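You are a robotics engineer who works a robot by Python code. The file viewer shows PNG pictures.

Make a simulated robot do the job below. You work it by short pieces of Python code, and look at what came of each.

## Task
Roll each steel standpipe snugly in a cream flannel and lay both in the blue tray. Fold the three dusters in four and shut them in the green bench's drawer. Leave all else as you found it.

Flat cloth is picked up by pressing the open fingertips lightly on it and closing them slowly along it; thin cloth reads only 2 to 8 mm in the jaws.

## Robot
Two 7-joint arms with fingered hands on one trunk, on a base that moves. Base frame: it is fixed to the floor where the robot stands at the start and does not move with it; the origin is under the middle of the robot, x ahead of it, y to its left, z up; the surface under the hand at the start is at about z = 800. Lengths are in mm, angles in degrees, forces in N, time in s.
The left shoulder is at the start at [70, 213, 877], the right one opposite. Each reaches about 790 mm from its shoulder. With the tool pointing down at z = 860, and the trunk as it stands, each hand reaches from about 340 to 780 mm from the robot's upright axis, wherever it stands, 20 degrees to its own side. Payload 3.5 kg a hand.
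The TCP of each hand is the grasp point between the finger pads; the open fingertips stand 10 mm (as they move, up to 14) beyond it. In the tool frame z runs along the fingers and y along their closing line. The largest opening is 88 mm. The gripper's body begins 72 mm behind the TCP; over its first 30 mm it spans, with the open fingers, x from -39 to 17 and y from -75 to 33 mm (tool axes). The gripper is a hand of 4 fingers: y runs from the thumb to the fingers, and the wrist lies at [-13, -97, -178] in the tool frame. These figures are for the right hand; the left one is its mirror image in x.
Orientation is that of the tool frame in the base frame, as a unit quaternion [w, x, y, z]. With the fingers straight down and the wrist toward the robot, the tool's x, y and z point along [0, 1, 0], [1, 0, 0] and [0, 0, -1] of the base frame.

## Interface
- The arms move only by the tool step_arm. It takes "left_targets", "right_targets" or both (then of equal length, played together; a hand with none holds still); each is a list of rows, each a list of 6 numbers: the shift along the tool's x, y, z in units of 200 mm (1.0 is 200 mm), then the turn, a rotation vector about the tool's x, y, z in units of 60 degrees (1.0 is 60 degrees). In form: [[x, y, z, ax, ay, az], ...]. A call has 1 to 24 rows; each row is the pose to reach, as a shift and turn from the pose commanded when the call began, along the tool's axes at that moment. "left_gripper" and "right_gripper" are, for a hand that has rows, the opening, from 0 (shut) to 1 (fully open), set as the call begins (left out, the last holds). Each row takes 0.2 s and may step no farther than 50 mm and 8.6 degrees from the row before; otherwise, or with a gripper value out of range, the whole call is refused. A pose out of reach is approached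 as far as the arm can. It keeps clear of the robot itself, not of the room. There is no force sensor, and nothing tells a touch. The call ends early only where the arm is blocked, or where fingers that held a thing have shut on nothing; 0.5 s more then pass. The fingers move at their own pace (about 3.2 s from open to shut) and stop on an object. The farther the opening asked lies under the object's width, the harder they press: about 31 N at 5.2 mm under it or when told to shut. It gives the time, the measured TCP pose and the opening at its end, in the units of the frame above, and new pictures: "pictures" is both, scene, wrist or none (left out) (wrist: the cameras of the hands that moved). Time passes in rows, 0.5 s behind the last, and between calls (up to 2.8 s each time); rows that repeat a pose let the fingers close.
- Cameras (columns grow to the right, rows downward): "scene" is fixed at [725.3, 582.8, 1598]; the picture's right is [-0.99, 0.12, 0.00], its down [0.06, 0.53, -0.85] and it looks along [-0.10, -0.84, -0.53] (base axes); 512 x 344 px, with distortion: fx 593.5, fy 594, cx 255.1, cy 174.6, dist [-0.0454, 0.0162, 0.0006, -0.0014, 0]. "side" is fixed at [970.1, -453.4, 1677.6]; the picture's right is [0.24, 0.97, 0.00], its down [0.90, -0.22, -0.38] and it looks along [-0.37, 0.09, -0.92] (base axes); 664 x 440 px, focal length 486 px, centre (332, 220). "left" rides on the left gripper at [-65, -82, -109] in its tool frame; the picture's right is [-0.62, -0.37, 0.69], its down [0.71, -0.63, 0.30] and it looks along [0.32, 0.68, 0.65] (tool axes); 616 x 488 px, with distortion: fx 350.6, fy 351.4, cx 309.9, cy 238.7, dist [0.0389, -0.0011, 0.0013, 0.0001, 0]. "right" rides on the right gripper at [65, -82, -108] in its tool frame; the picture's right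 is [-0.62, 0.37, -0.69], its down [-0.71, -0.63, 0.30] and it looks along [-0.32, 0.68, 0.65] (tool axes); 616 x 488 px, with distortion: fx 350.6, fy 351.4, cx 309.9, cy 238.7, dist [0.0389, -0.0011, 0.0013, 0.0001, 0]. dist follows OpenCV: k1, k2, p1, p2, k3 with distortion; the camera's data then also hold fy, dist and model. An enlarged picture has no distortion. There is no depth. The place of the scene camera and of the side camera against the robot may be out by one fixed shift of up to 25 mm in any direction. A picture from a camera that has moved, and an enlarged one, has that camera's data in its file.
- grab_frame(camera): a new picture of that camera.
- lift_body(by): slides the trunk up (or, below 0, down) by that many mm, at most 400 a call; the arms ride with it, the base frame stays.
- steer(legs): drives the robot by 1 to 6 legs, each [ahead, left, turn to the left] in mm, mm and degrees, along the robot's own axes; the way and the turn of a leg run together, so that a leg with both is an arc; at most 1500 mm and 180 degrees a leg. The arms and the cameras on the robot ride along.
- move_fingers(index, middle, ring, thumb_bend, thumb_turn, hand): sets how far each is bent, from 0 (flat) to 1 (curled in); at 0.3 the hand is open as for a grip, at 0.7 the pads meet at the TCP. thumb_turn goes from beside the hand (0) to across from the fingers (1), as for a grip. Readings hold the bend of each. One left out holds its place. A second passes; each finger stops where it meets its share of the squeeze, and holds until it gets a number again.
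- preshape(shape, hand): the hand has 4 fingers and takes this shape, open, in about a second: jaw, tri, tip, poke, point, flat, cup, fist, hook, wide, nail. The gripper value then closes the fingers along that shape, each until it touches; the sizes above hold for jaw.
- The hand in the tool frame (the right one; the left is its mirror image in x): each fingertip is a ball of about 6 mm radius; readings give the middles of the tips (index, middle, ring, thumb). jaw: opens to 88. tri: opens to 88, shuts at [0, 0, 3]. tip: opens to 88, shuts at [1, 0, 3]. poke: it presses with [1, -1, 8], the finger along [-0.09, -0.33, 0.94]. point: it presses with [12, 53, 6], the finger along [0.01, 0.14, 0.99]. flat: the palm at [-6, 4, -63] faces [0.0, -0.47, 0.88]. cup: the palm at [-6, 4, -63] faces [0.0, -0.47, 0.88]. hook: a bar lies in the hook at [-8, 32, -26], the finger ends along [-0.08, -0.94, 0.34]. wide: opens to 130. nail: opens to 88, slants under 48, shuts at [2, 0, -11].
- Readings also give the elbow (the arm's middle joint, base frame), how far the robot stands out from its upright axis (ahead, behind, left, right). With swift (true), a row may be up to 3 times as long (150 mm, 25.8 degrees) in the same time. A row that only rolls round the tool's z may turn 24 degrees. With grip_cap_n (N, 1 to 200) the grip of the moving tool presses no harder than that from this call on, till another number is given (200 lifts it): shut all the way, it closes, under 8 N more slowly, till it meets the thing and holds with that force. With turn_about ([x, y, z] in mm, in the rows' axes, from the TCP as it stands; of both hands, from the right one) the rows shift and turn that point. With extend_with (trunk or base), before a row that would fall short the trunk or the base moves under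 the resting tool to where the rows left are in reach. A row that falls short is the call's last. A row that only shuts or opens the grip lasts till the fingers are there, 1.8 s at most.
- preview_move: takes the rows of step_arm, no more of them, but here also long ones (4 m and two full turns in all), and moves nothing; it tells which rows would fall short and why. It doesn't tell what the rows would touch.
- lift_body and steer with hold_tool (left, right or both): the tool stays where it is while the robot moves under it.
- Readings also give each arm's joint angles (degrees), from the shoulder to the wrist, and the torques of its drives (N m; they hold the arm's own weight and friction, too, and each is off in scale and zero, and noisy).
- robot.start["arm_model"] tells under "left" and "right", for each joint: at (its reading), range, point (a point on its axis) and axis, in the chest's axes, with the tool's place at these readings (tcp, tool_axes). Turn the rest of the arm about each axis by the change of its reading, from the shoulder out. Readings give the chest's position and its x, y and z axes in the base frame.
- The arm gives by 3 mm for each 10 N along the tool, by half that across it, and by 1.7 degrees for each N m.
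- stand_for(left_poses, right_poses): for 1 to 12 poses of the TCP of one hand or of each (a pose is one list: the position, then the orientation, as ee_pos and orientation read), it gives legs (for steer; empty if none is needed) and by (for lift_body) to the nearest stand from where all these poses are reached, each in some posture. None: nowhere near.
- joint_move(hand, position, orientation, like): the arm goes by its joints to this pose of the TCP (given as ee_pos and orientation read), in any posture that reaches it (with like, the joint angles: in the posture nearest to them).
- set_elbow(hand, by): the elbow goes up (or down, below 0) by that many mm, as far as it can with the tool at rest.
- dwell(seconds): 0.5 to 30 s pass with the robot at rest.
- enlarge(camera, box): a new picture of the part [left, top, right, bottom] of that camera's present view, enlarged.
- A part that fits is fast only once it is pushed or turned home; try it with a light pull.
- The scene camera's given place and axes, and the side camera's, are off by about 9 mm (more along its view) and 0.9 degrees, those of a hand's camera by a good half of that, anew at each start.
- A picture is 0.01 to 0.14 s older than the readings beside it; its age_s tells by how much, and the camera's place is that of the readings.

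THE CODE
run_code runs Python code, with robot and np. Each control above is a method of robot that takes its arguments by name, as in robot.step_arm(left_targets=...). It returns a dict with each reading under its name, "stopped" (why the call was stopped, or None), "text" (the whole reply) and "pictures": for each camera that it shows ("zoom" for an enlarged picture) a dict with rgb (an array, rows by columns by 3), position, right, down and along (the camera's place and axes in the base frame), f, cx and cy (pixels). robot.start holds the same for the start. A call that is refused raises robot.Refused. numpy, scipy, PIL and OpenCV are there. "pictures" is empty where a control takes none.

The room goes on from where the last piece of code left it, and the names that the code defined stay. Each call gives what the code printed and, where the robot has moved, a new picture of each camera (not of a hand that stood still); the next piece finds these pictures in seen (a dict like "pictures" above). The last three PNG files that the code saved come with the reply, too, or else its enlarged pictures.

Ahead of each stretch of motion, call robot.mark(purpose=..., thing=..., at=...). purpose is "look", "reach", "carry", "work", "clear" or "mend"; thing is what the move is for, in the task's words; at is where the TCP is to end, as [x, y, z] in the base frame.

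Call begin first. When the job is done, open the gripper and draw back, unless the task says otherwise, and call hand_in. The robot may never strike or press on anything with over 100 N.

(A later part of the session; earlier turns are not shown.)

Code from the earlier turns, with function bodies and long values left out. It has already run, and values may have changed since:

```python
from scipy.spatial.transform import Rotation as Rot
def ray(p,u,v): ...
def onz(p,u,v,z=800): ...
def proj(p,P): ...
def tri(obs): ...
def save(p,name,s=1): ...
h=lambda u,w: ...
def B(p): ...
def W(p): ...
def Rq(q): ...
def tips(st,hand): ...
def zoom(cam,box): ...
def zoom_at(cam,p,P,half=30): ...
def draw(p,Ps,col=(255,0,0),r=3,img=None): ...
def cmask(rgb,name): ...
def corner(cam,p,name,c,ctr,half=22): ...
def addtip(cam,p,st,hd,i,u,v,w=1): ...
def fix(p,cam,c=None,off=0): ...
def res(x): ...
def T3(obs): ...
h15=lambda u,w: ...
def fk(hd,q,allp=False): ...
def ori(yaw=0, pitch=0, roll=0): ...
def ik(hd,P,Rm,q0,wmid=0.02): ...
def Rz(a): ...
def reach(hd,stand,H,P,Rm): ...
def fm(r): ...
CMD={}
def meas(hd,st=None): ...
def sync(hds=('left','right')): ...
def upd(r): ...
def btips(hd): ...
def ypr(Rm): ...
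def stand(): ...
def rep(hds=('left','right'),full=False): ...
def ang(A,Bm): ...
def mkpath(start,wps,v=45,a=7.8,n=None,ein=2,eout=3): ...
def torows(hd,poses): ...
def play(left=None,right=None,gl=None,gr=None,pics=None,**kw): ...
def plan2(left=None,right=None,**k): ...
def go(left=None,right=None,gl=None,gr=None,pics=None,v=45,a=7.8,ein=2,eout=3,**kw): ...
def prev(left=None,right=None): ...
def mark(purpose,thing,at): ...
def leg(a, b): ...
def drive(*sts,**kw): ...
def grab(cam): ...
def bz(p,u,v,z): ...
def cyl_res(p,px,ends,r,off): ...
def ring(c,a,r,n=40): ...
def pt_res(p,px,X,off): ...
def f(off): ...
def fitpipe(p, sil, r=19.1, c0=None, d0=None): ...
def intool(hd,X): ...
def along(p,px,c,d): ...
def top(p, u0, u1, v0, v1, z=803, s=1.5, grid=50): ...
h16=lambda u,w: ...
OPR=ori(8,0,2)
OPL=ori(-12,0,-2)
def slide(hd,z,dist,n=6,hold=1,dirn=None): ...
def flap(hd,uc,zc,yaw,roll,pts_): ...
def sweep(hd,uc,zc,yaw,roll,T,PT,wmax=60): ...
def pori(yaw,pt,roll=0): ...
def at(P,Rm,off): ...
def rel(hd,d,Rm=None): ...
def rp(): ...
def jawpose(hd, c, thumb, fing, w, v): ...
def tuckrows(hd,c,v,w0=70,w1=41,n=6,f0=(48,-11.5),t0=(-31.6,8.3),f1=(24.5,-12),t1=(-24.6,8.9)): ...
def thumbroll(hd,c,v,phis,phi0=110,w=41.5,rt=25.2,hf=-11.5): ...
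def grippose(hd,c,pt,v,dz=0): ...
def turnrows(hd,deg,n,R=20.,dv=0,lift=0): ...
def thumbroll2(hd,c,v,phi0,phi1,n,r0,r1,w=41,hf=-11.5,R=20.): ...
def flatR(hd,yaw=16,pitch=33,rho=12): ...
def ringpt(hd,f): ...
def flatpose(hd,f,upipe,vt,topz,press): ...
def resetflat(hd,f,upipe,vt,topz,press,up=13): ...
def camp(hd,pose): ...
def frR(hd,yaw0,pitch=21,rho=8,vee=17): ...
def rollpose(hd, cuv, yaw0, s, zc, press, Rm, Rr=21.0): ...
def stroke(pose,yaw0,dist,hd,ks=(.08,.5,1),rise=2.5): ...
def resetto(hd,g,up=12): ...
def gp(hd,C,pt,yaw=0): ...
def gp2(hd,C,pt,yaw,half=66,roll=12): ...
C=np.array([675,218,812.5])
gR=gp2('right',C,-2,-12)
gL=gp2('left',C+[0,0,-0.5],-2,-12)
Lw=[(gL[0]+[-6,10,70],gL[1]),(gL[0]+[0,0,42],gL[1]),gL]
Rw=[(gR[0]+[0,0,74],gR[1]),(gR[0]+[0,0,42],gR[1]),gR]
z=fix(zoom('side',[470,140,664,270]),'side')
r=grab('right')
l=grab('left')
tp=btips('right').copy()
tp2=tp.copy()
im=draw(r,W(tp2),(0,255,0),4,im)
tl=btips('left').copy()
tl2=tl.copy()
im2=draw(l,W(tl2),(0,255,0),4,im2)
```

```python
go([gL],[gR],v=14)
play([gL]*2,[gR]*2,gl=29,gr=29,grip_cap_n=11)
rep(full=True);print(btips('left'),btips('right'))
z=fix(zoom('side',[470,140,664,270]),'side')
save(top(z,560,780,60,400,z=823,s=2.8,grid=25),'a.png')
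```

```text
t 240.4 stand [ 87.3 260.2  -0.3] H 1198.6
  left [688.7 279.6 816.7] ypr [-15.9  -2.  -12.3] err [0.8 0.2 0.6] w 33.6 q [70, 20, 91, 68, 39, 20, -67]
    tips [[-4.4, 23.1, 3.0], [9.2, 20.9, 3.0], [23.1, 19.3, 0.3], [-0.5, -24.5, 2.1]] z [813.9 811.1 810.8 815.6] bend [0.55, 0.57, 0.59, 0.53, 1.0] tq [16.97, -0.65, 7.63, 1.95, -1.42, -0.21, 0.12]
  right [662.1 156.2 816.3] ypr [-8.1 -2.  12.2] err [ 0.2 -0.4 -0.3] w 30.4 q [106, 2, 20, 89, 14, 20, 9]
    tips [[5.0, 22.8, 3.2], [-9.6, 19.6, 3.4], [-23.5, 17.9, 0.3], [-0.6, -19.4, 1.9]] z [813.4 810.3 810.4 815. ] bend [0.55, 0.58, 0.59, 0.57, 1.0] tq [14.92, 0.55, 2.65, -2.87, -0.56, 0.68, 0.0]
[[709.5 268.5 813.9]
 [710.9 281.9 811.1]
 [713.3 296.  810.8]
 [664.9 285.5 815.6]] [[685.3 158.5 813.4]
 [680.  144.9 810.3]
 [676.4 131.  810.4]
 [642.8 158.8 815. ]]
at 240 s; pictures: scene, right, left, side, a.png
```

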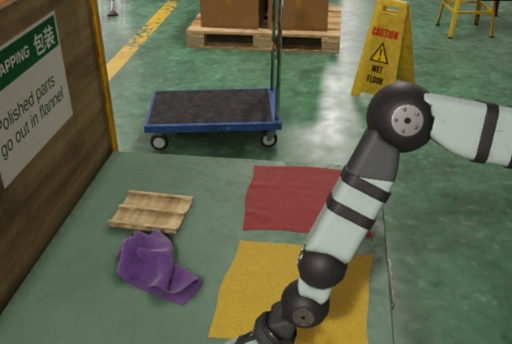

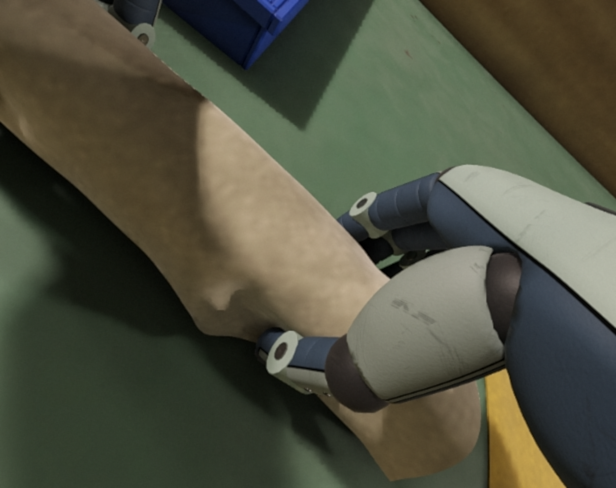

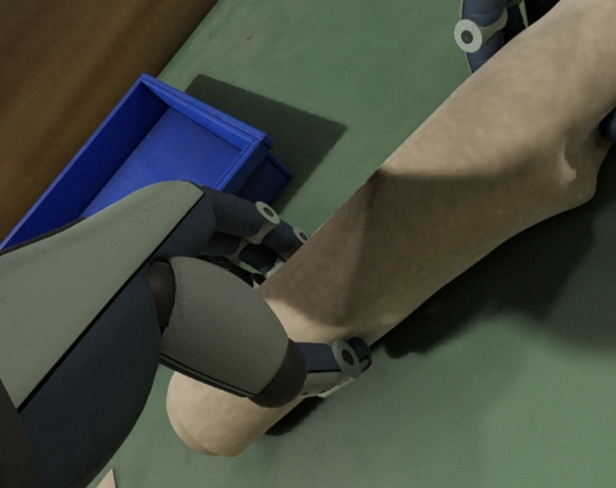

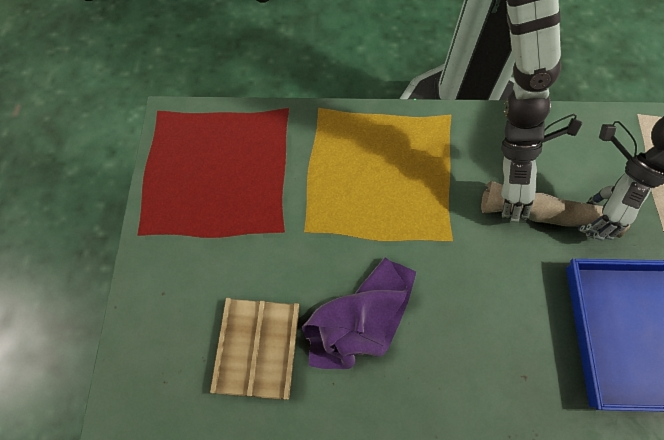

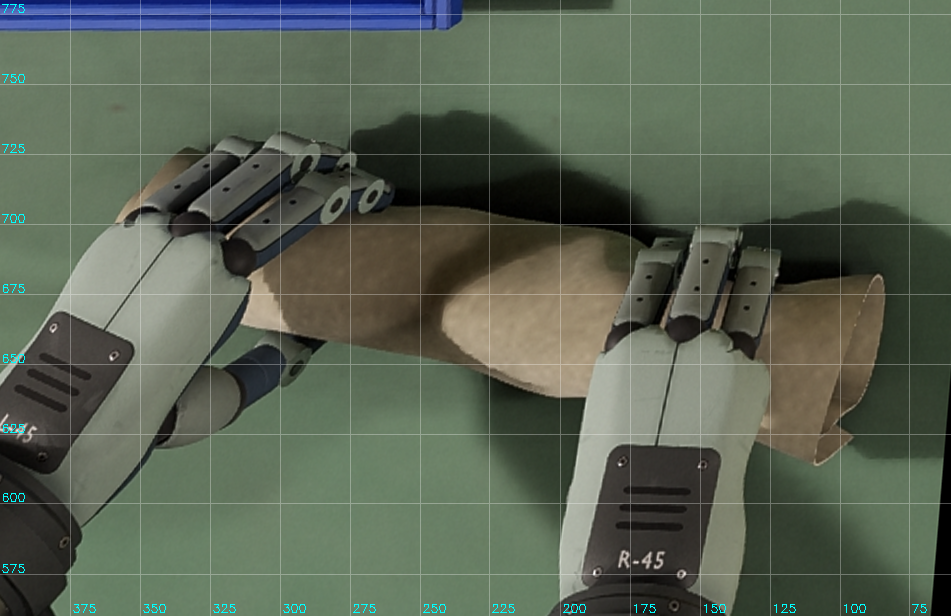

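```python
mark('carry','the standpipe rolled in the cream flannel',[860,355,830])
go([rel('left',[0,0,30])],[rel('right',[0,0,30])],v=10)
rep(full=True)
z=zoom('side',[470,130,664,270]);save(z,'b.png',1.5)
```

```text
t 242.9 stand [ 87.3 260.2  -0.3] H 1198.6
  left [688.4 279.9 845.9] ypr [-15.9  -2.  -12.3] err [ 0.5  0.5 -0.2] w 32.9 q [73, 21, 92, 72, 43, 21, -64]
    tips [[-4.4, 23.1, 3.0], [10.1, 19.5, 2.6], [23.1, 19.3, 0.3], [-0.5, -24.5, 2.1]] z [843.1 840.5 840.  844.8] bend [0.55, 0.57, 0.59, 0.54, 1.0] tq [16.36, -0.34, 7.5, 1.06, -1.36, 0.06, 0.03]
  right [662.7 156.5 846.2] ypr [-8.1 -2.  12.2] err [ 0.8 -0.1 -0.4] w 28.3 q [111, 3, 21, 92, 15, 18, 10]
    tips [[4.9, 21.3, 3.7], [-8.7, 19.2, 2.8], [-24.3, 16.9, 1.0], [0.5, -20.7, 2.8]] z [842.9 841.  839.5 844.3] bend [0.56, 0.58, 0.6, 0.57, 1.0] tq [14.38, 0.55, 2.17, -3.52, -0.11, 0.63, 0.03]
at 243 s; pictures: scene, right, left, side, b.png
```

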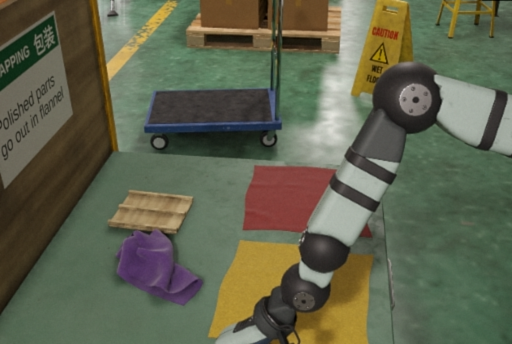

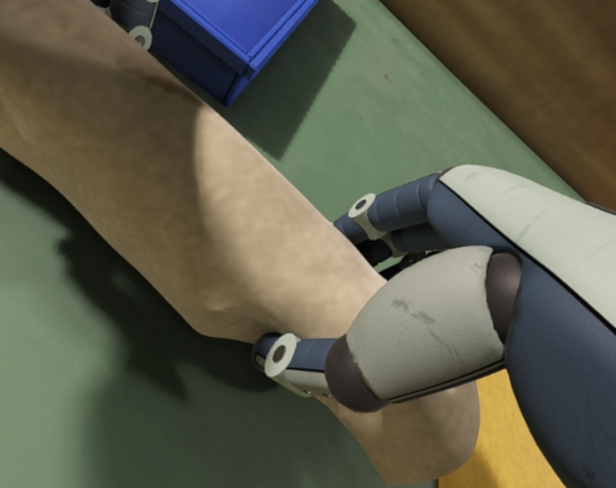

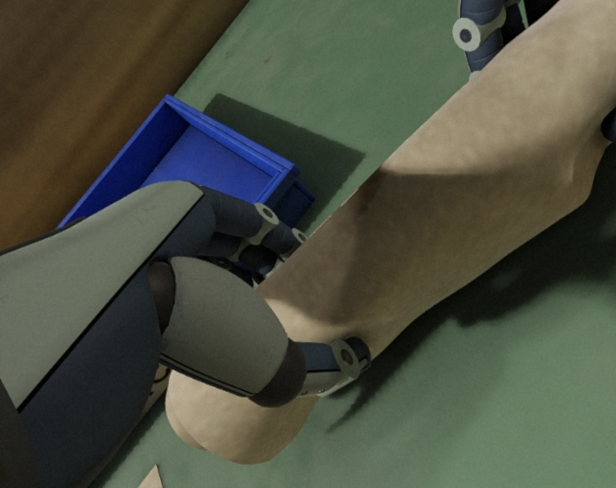

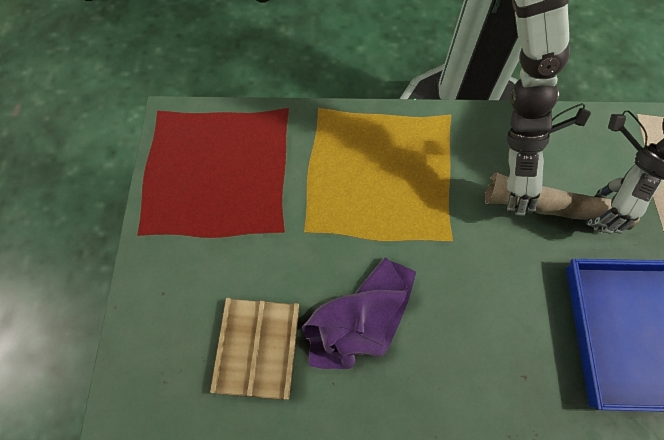

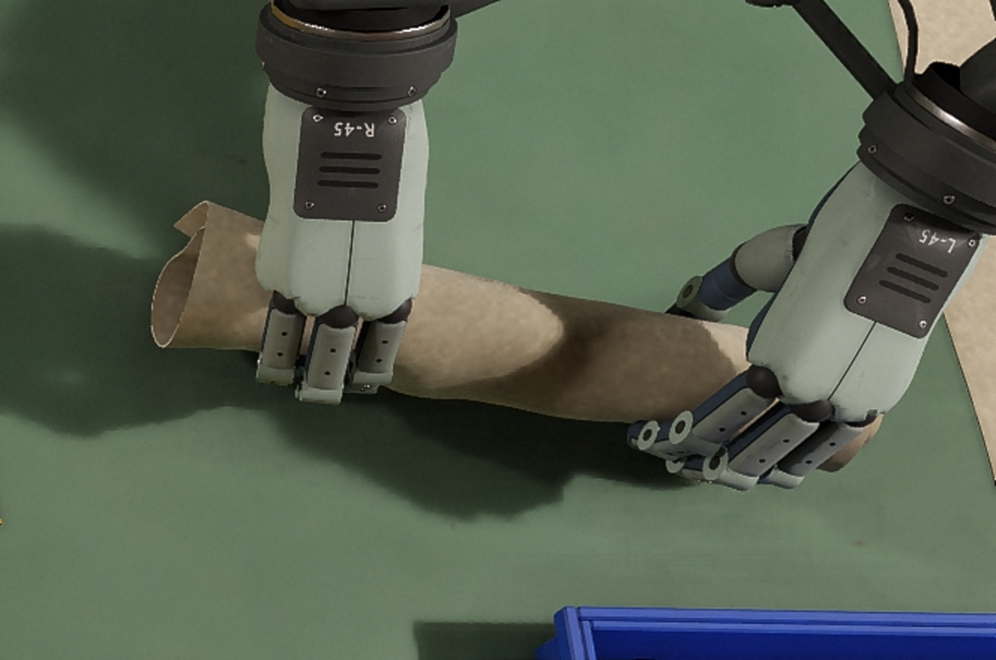

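```python
def rigid(C0,steps):
    # steps: list of (C,dyaw,dpitch,yaw_of_axis_after); both hands ride with the thing
    L=[];R_=[]
    for C1,dy,dp,ya in steps:
        Q=Rz(ya)@Rot.from_euler('y',-dp,degrees=True).as_matrix()@Rz(-ya)@Rz(dy)
        L.append((np.array(C1,float)+Q@(CMD['left'][0]-C0),Q@CMD['left'][1]));R_.append((np.array(C1,float)+Q@(CMD['right'][0]-C0),Q@CMD['right'][1]))
    return L,R_
def hc(): 
    return np.mean([CMD[hd][0]+CMD[hd][1]@np.array([-4*sg,0,3.3]) for hd,sg in(('right',1),('left',-1))],0)
C0=hc();print(C0)
L,R_=rigid(C0,[(C0+[0,4,22],2,1,-10),(C0+[8,20,44],7,4,-5),(np.array([700,250,896.]),12,7,0)])
prev(L,R_)
go(L,R_,v=18);rep()
r=drive((205,432,0));print(r['stopped']);rep(full=True);print(hc())
l=grab('left');r=grab('right');save(np.hstack([l['rgb'],r['rgb']]),'b.png')
```

```text
[675.  218.  842.2]
every row is in reach
left fingertips at the last pose, as now bent (base frame): [[777.0, 111.0, 900.0], [779.0, 126.0, 897.0], [782.0, 139.0, 897.0], [734.0, 131.0, 896.0]]
right fingertips at the last pose, as now bent (base frame): [[746.0, 4.0, 900.0], [742.0, -10.0, 897.0], [737.0, -23.0, 896.0], [704.0, 7.0, 896.0]]
t 244.8 stand [ 87.3 260.2  -0.3] H 1198.5
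  left [700.3 313.4 899.9] ypr [ -4.    4.8 -11.5] err [0.8 0.6 0.1] w 32.9 q [76, 28, 96, 85, 46, 35, -52]
  right [699.5 187.6 900.6] ypr [ 4.   4.9 11.6] err [0.1 0.4 0.3] w 28.7 q [116, 2, 20, 89, 7, 15, -2]
None
t 251.5 stand [204.2 426.1   0.3] H 1198.4
  left [818.7 489.4 899.9] ypr [ -3.6   5.  -11.7] err [0. 0. 0.] w 32.3 q [76, 29, 96, 85, 46, 35, -52]
    tips [[-3.5, 21.7, 3.3], [10.1, 19.5, 2.6], [22.5, 17.9, 0.7], [-0.5, -24.5, 2.1]] z [899.3 897.  896.2 895.8] bend [0.55, 0.57, 0.59, 0.55, 1.0] tq [16.53, 1.16, 8.6, 1.52, -1.3, 0.44, 0.15]
  right [819.2 363.2 900.3] ypr [ 4.4  4.8 11.5] err [0. 0. 0.] w 28.1 q [116, 2, 20, 89, 7, 15, -2]
    tips [[4.5, 21.1, 3.4], [-9.1, 20.3, 3.3], [-23.9, 16.5, 0.5], [0.3, -21.2, 2.8]] z [899.7 897.  896.4 895.8] bend [0.56, 0.57, 0.61, 0.58, 1.0] tq [15.42, 1.73, 2.35, -3.74, -0.37, 0.8, 0.09]
[819.5 426.3 896.1]
at 252 s; pictures: scene, right, left, side, b.png
```

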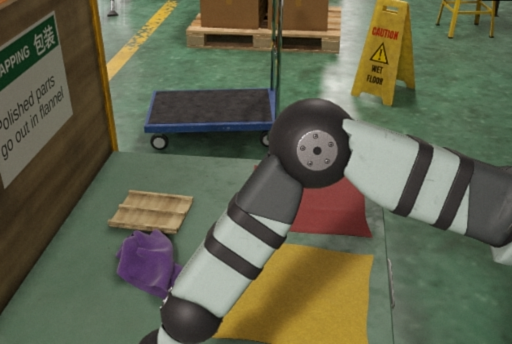

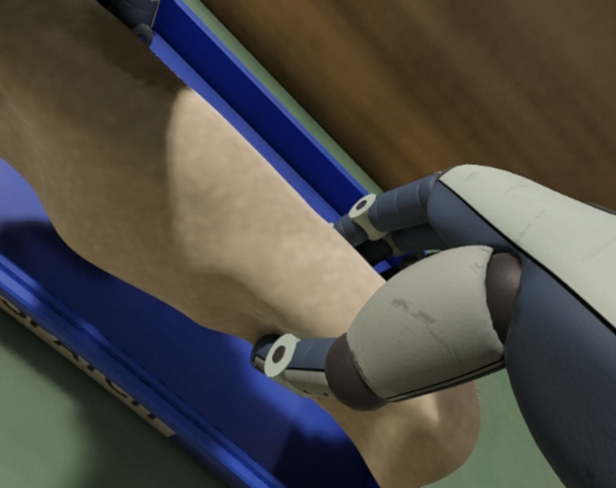

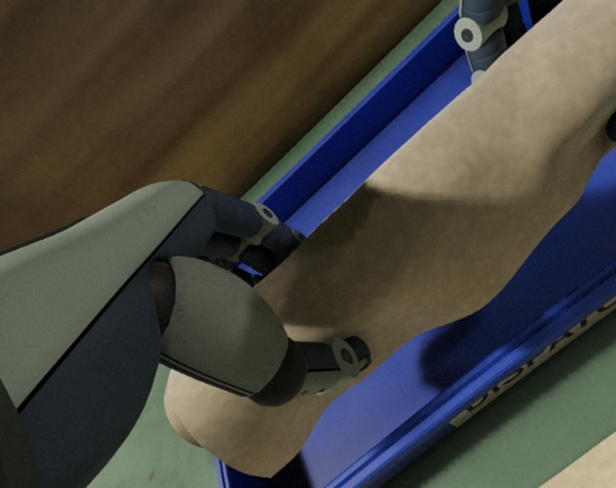

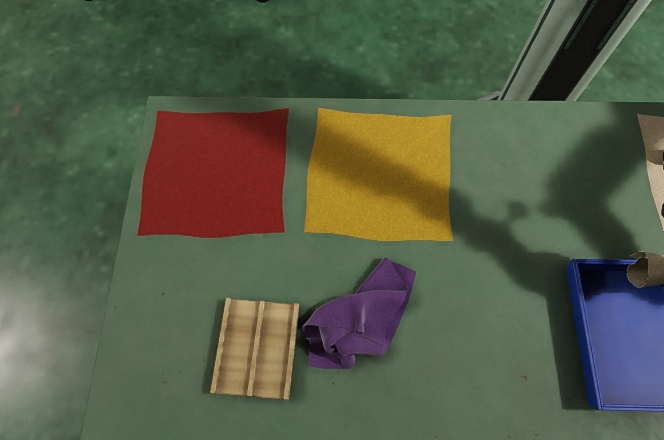

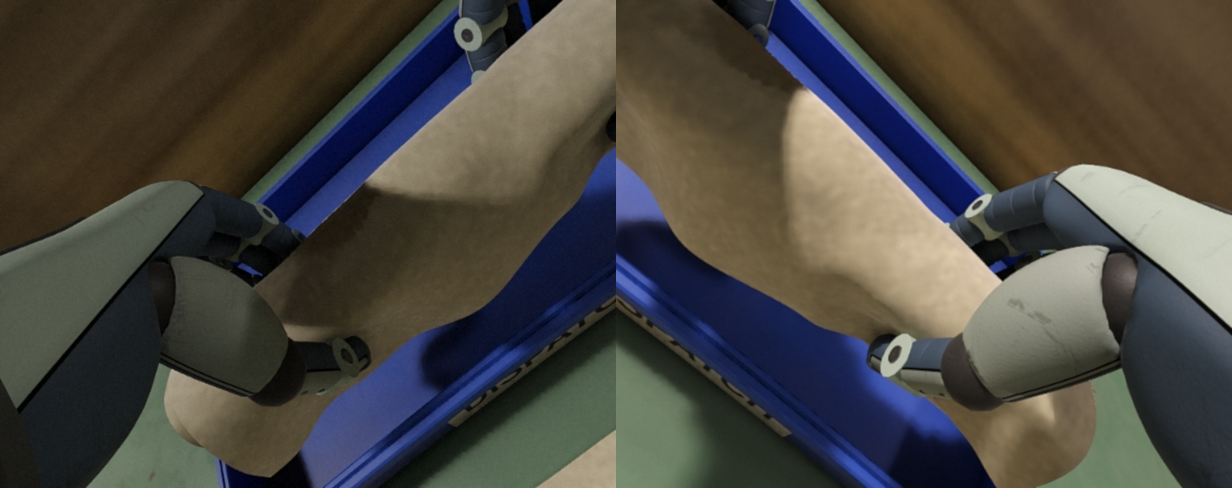

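```python
save(np.vstack([top(l,740,1060,200,660,z=838.5,s=1.6,grid=50),top(r,740,1060,200,660,z=838.5,s=1.6,grid=50)]),'a.png')
z=fix(zoom('side',[560,230,664,330]),'side');save(top(z,740,920,200,420,z=900,s=3,grid=25),'b.png');save(z,'c.png',1.3)
```

```text
at 252 s; pictures: a.png, b.png, c.png
```

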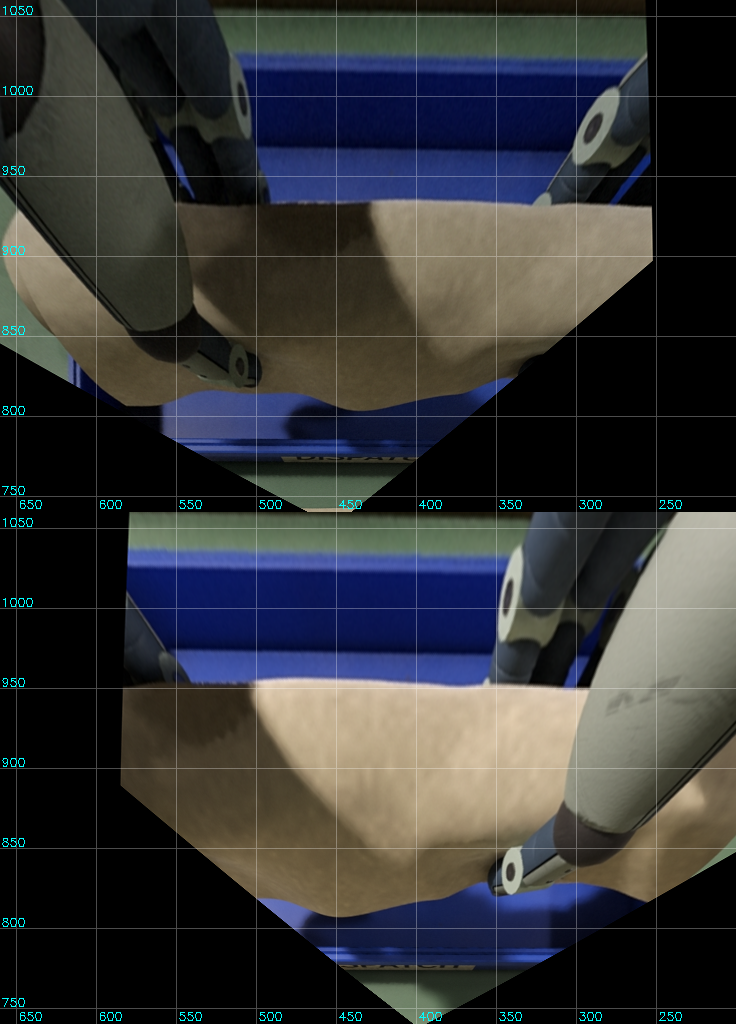

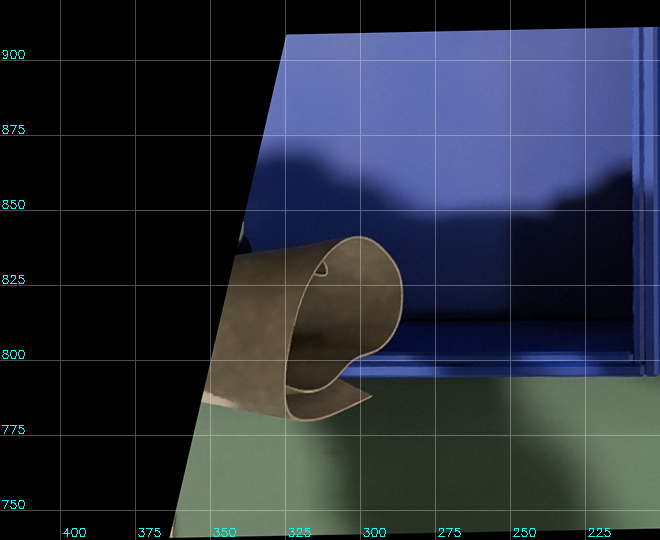

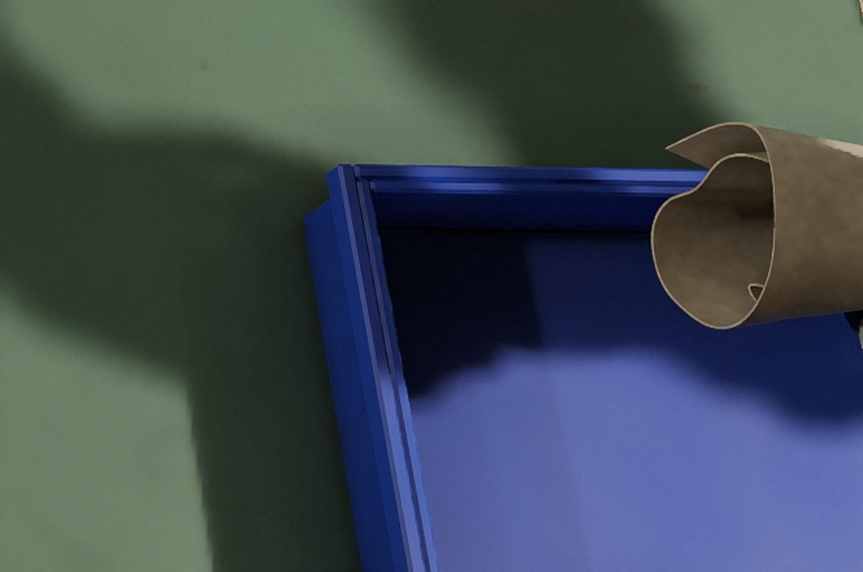

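```python
C0=hc()
L,R_=rigid(C0,[(np.array([875,422,890.]),0,0,0),(np.array([906,420,866.]),-.3,0,0),(np.array([908,420,840.]),-.3,1,0),(np.array([894,420,825.]),-.3,2,0),(np.array([874,420,817.]),-.3,4,0),(np.array([862,420,814.]),-.3,4,0)])
prev(L,R_)
go(L,R_,v=14);rep(full=True);print(hc())
l=grab('left');r=grab('right');save(np.hstack([l['rgb'],r['rgb']]),'b.png')
z=zoom('side',[560,240,664,340]);save(z,'c.png',1.3)
```

```text
every row is in reach
left fingertips at the last pose, as now bent (base frame): [[975.0, 235.0, 819.0], [978.0, 248.0, 816.0], [981.0, 261.0, 815.0], [934.0, 253.0, 812.0]]
right fingertips at the last pose, as now bent (base frame): [[945.0, 126.0, 819.0], [942.0, 113.0, 817.0], [935.0, 99.0, 815.0], [903.0, 129.0, 812.0]]
t 255.6 stand [204.2 425.9   0.3] H 1198.9
  left [861.4 482.7 817.3] ypr [ -4.1   9.1 -11.6] err [ 0.2 -0.4 -0.5] w 32.1 q [68, 21, 88, 65, 23, 28, -67]
    tips [[-3.5, 21.7, 3.3], [10.1, 19.5, 2.6], [22.5, 17.9, 0.7], [-0.5, -24.5, 2.1]] z [818.2 815.9 815.  811.5] bend [0.55, 0.57, 0.58, 0.55, 1.0] tq [16.54, -0.38, 7.07, 0.82, -1.35, 0.06, 0.02]
  right [861.9 356.4 819.4] ypr [ 4.3  8.9 11.4] err [ 0.8 -0.5  1.2] w 28.5 q [97, 0, 17, 68, 1, 16, -6]
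    tips [[4.5, 21.1, 3.4], [-9.1, 20.3, 3.3], [-23.9, 16.5, 0.5], [-0.3, -21.4, 3.2]] z [820.2 817.6 816.8 812.9] bend [0.56, 0.58, 0.61, 0.58, 1.0] tq [14.52, 0.99, 1.29, -2.82, 0.02, 0.24, 0.05]
[862. 420. 814.]
at 256 s; pictures: scene, right, left, side, b.png, c.png
```

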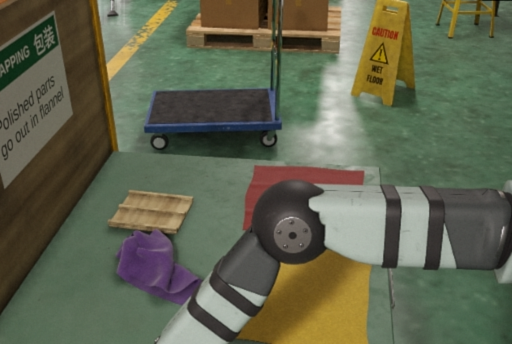

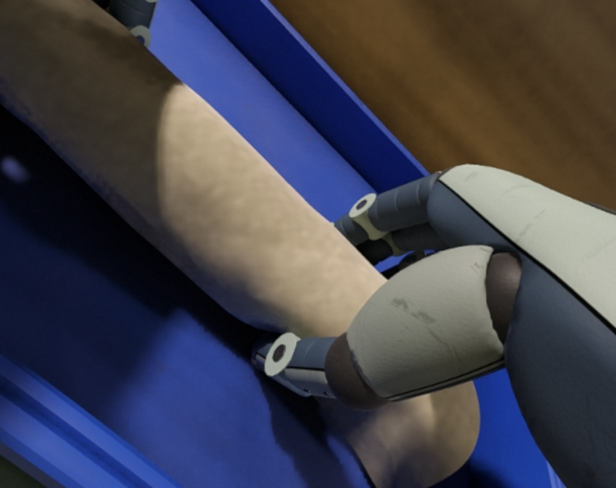

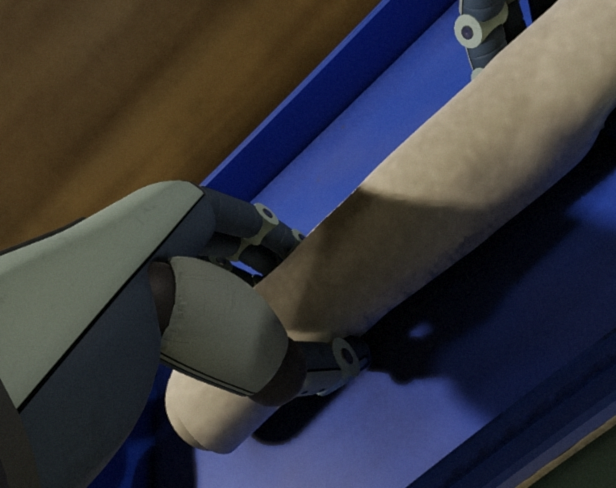

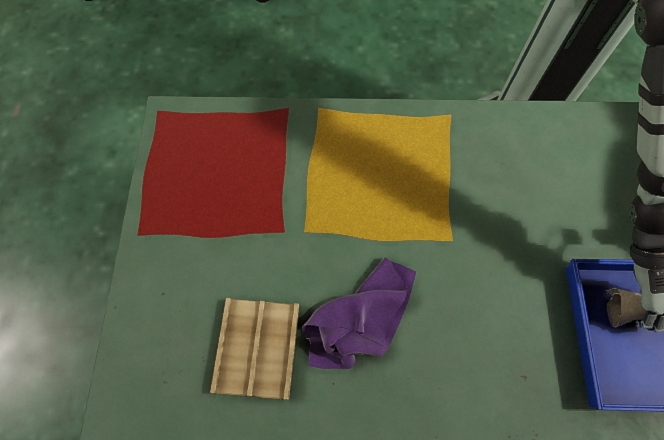

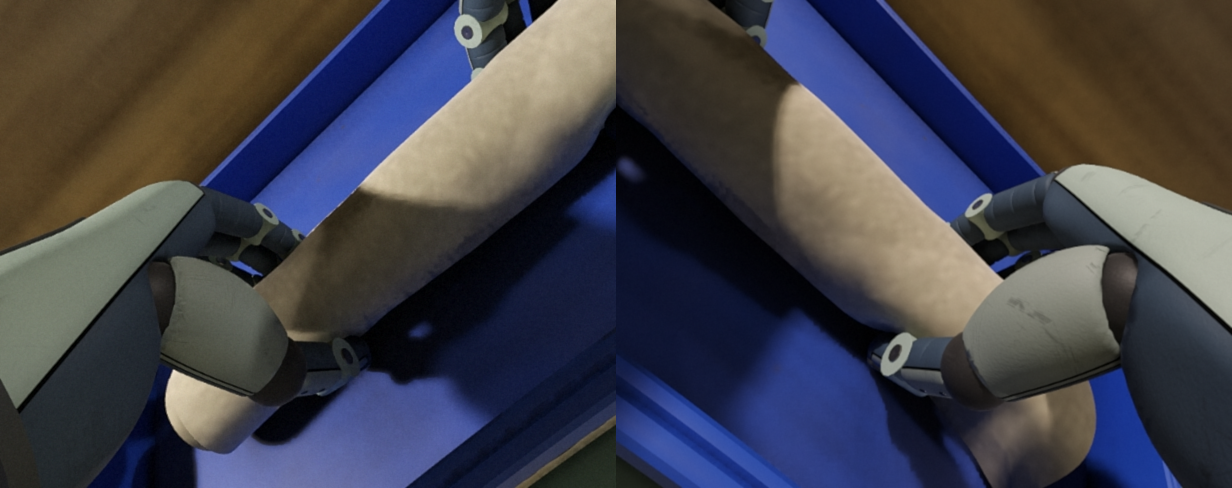

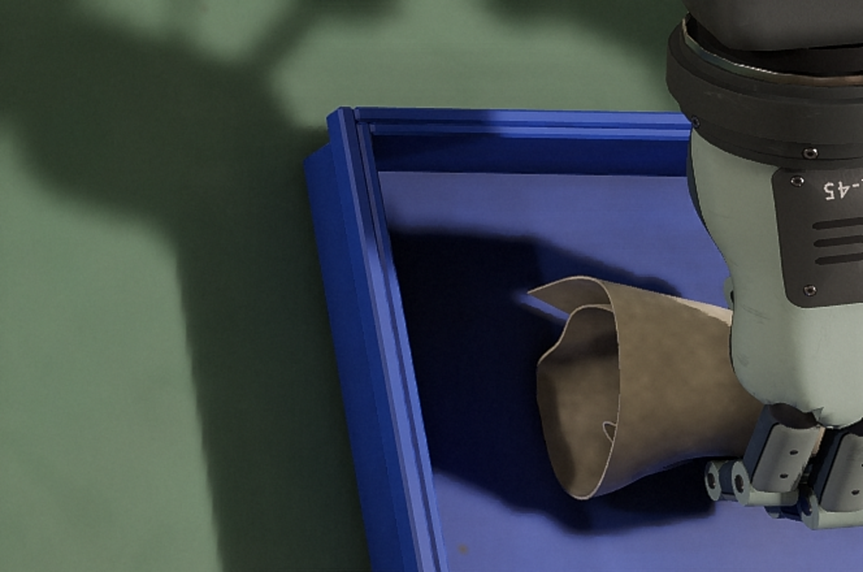

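```python
mark('clear','the standpipe rolled in the cream flannel',CMD['right'][0]+[0,0,90])
pl,Rl=CMD['left'];pr,Rr_=CMD['right']
dz=[0,0.3,0.8,1.5,2.2,3,4,8,16,30]
play([(pl+[0,0,d],Rl) for d in dz],[(pr+[0,0,d],Rr_) for d in dz],gl=70,gr=76)
go([(pl+[-5,2,60],Rl),(pl+[-45,14,105],Rl)],[(pr+[-5,-2,60],Rr_),(pr+[-45,-14,105],Rr_)],v=25,ein=0)
rep()
l=grab('left');r=grab('right')
save(np.vstack([top(l,760,1000,240,620,z=826,s=2.2,grid=25),top(r,760,1000,240,620,z=826,s=2.2,grid=25)]),'a.png')
z=zoom('side',[560,240,664,340]);save(z,'c.png',1.3)
```

```text
t 260.4 stand [204.2 425.9   0.3] H 1198.4
  left [816.  496.8 922.9] ypr [ -4.    9.1 -11.6] err [-0.3 -0.3  0.1] w 71.4 q [77, 32, 96, 91, 44, 38, -53]
  right [816.2 342.2 923.1] ypr [ 4.   8.8 11.3] err [ 0.1 -0.7 -0.1] w 78.5 q [120, 5, 18, 95, 5, 20, -4]
at 260 s; pictures: scene, right, left, side, a.png, c.png
```

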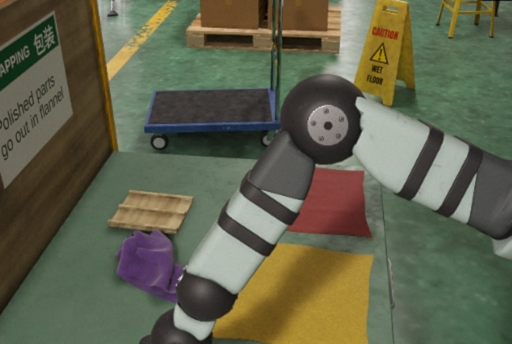

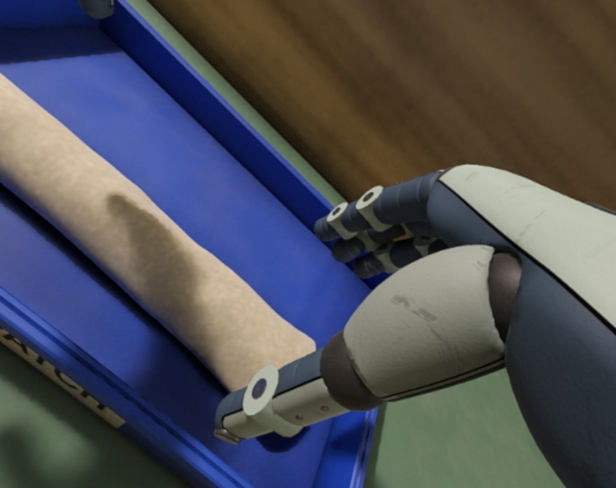

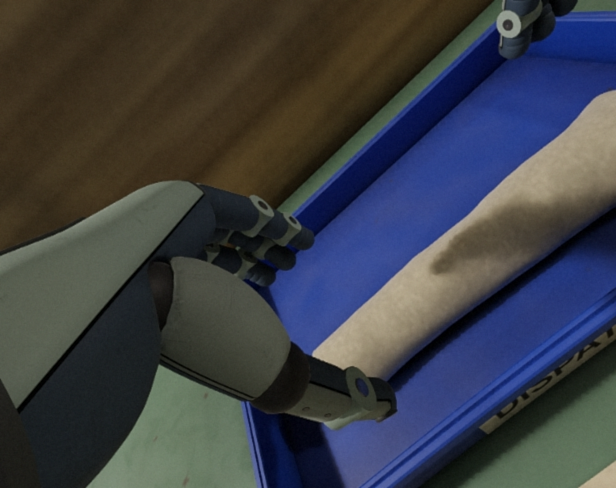

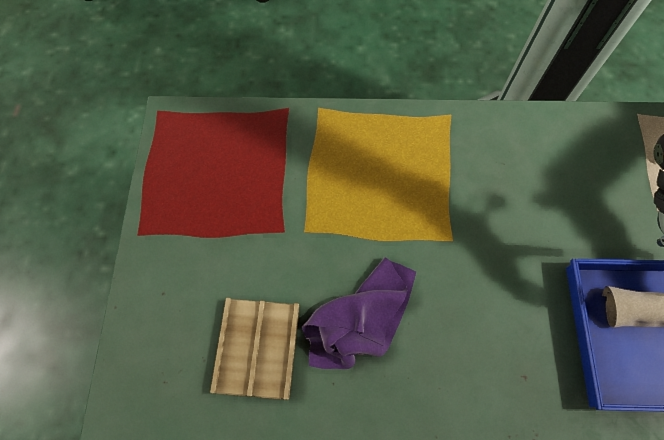

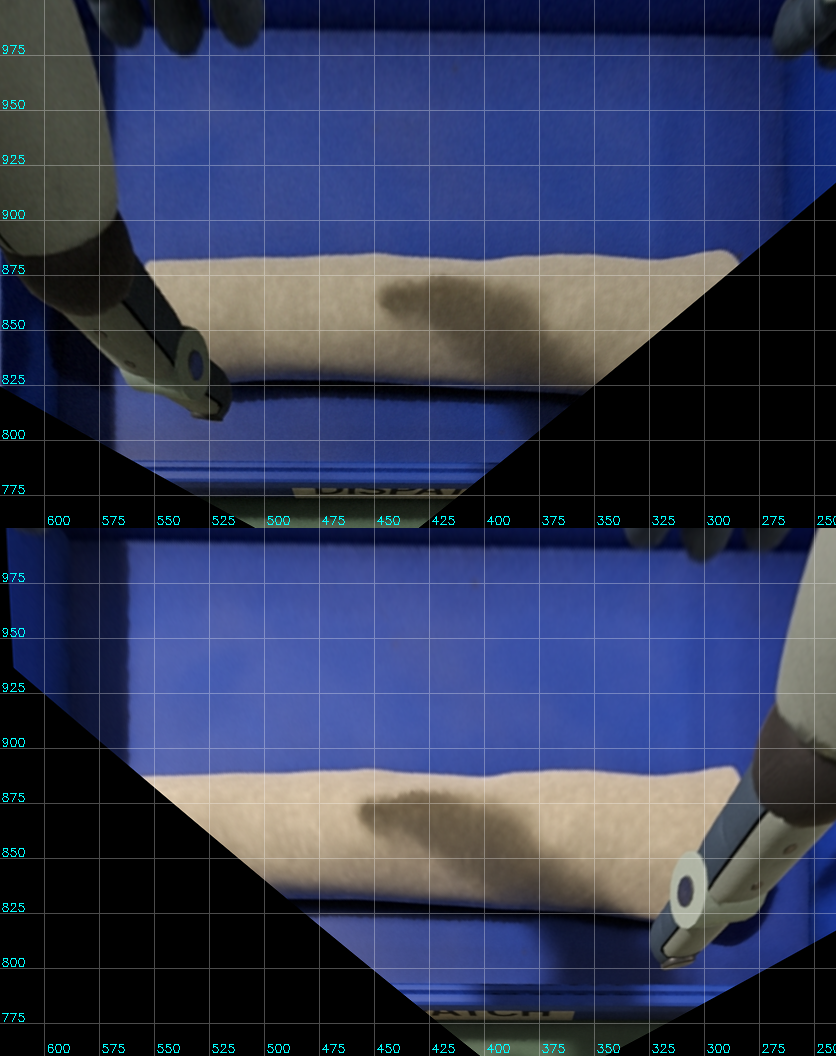

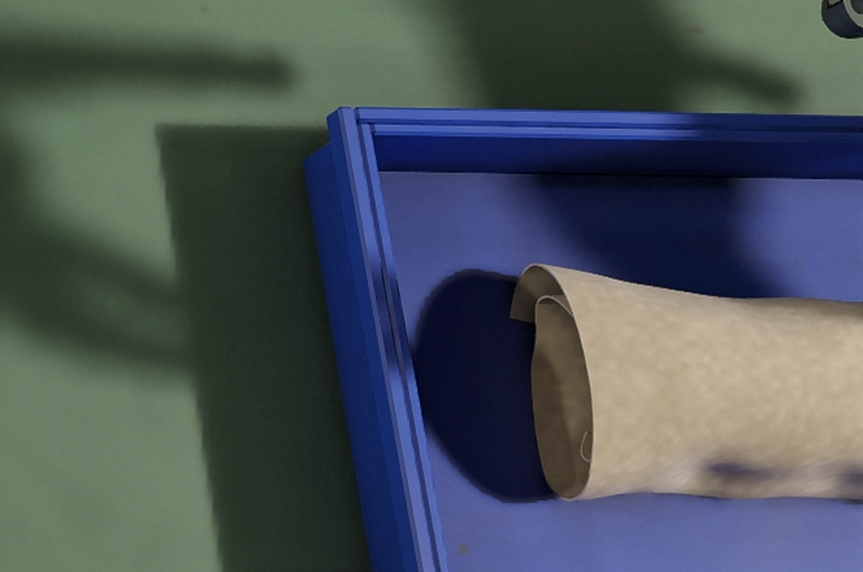

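```python
print({k:globals()[k] for k in ('T','PT','TS','SW','OPL','OPR') if k in globals()});print(ypr(OPL),ypr(OPR))
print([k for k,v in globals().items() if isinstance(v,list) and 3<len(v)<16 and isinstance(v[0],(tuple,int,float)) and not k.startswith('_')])
mark('reach','the second cream flannel',[470,485,815])
r=drive((70,565,0));print(r['stopped']);rep()
```

```text
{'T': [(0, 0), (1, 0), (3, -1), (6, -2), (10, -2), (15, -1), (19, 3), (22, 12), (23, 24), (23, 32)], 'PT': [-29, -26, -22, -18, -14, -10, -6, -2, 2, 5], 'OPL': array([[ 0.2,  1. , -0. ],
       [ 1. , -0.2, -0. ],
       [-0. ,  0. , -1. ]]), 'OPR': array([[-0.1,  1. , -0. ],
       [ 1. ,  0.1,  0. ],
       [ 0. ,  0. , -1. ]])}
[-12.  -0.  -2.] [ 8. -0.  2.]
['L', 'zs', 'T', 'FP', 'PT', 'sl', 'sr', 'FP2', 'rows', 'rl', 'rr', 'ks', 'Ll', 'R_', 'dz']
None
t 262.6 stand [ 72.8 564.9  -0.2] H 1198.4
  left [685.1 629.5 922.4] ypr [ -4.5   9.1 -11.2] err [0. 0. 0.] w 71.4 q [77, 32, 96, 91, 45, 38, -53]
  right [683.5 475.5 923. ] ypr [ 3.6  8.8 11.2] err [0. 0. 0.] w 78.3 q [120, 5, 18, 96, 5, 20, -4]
at 263 s; pictures: scene, right, left, side
```

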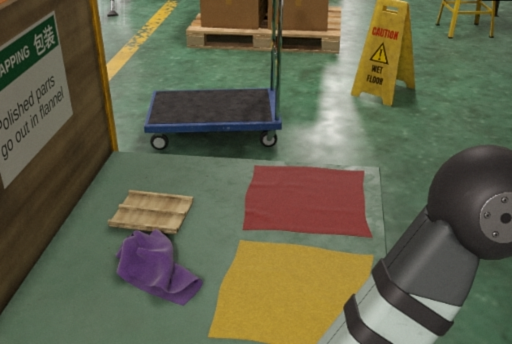

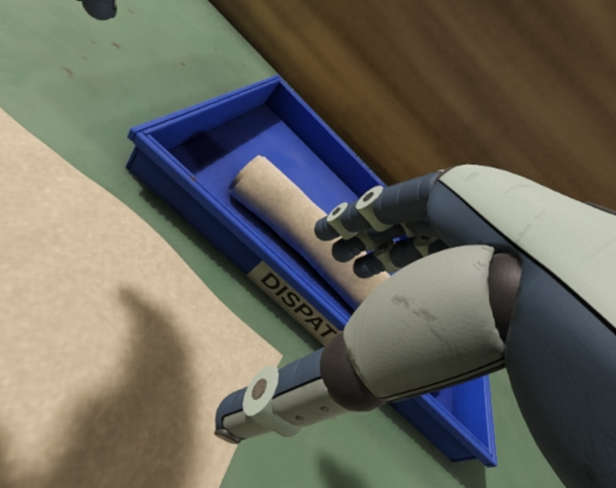

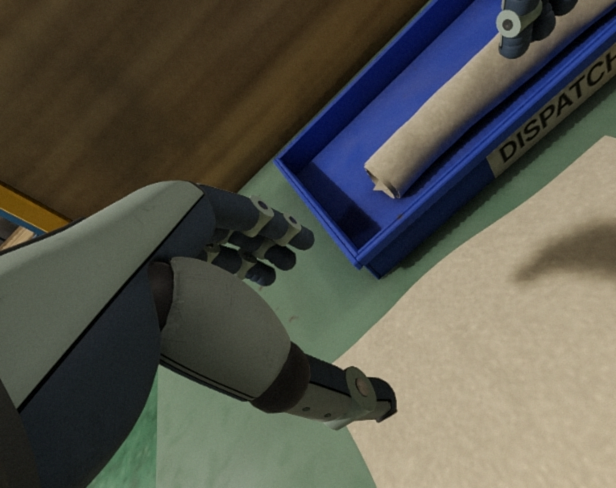

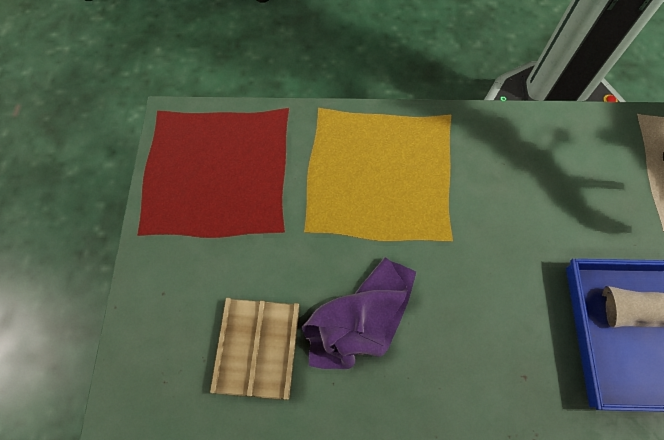

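```python
l0=grab('left');r0=grab('right')
go([(np.array([560,640,915.]),OPL),(np.array([470,642,872.]),OPL)],[(np.array([560,484,915.]),OPR),(np.array([470,484,872.]),OPR)],gl=26,gr=26,v=42)
rep(full=True)
l=grab('left');r=grab('right')
save(np.vstack([top(l,400,660,400,740,z=800.5,s=2.2,grid=25),top(r,400,660,400,740,z=800.5,s=2.2,grid=25)]),'a.png')
save(np.vstack([top(l0,620,800,400,740,z=800.5,s=2.2,grid=25),top(r0,620,800,400,740,z=800.5,s=2.2,grid=25)]),'b.png')
```

```text
t 264.7 stand [ 72.8 564.9  -0.2] H 1197.8
  left [469.3 641.9 871.9] ypr [-12.1  -0.1  -2.5] err [-0.7 -0.1 -0.1] w 25.6 q [89, 30, 70, 131, 69, 51, -4]
    tips [[-4.9, 19.0, 3.2], [8.3, 19.3, 2.8], [22.9, 19.1, 1.6], [-0.2, -20.2, 3.1]] z [868.9 868.7 869.3 868.8] bend [0.58, 0.58, 0.58, 0.58, 1.0] tq [12.06, 0.48, 6.0, 0.67, -0.07, 0.43, 0.02]
  right [469.2 484.2 872.1] ypr [8.  0.  2.1] err [-0.8  0.2  0.1] w 25.3 q [124, -10, 25, 132, 26, 44, 22]
    tips [[4.9, 18.9, 3.1], [-9.7, 18.8, 3.0], [-23.1, 18.1, -0.2], [-0.5, -18.8, 2.6]] z [869.2 868.8 871.5 869.5] bend [0.58, 0.58, 0.58, 0.59, 1.0] tq [10.4, 2.53, 1.37, -0.56, 0.27, 0.41, 0.03]
at 265 s; pictures: scene, right, left, side, a.png, b.png
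```

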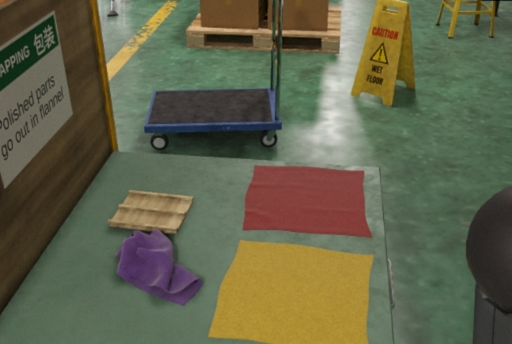

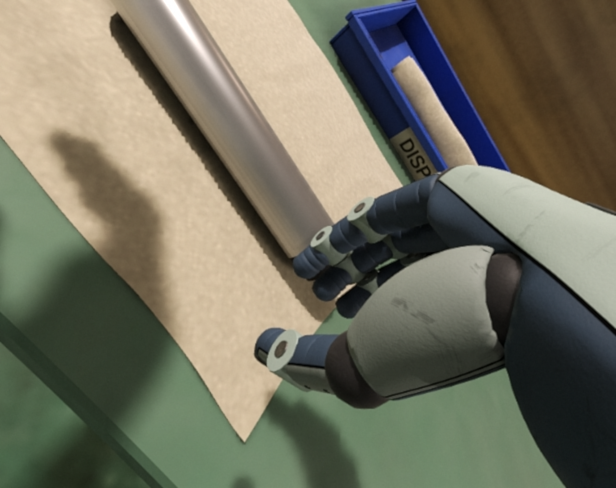

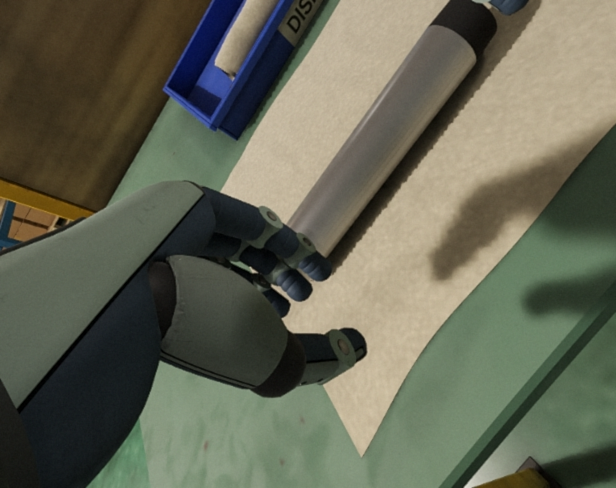

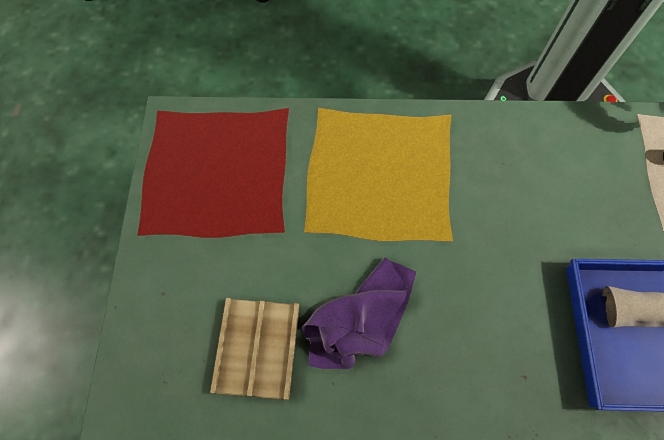

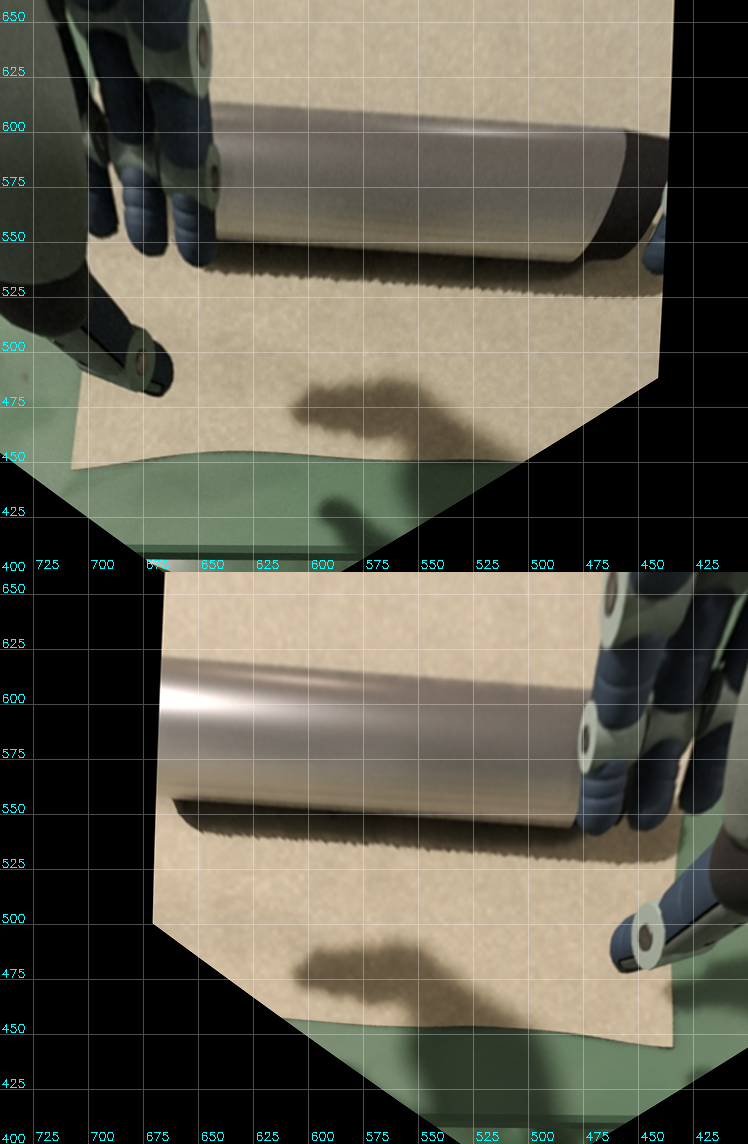

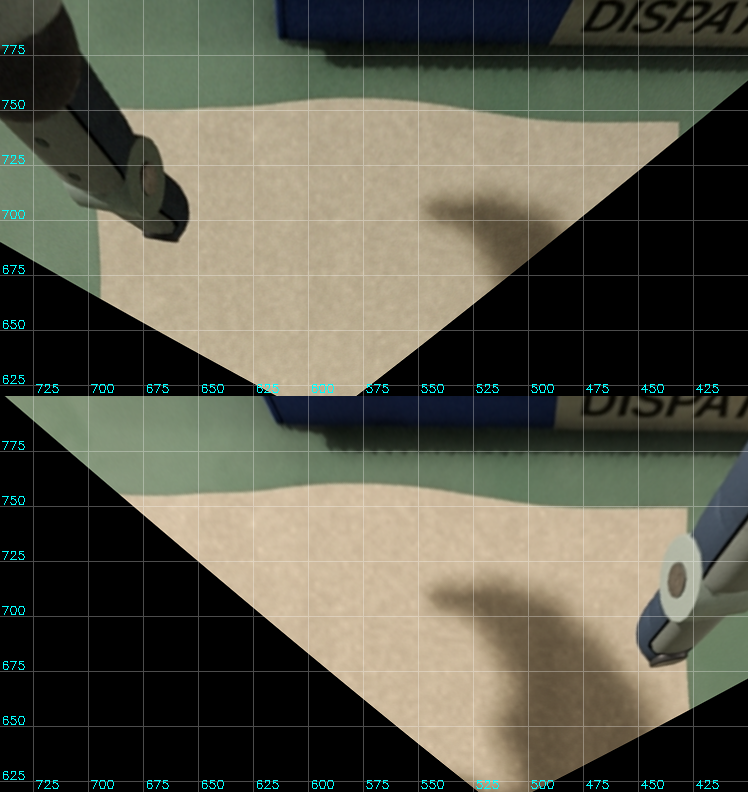

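```python
save(np.vstack([top(l,500,620,430,700,z=820,s=3.2,grid=10),top(r,500,620,430,700,z=820,s=3.2,grid=10)]),'a.png')
print(B(l['position']),B(r['position']))
```

```text
[374.8 600.4 986.2] [384.7 530.3 976.2]
at 265 s; pictures: a.png
```

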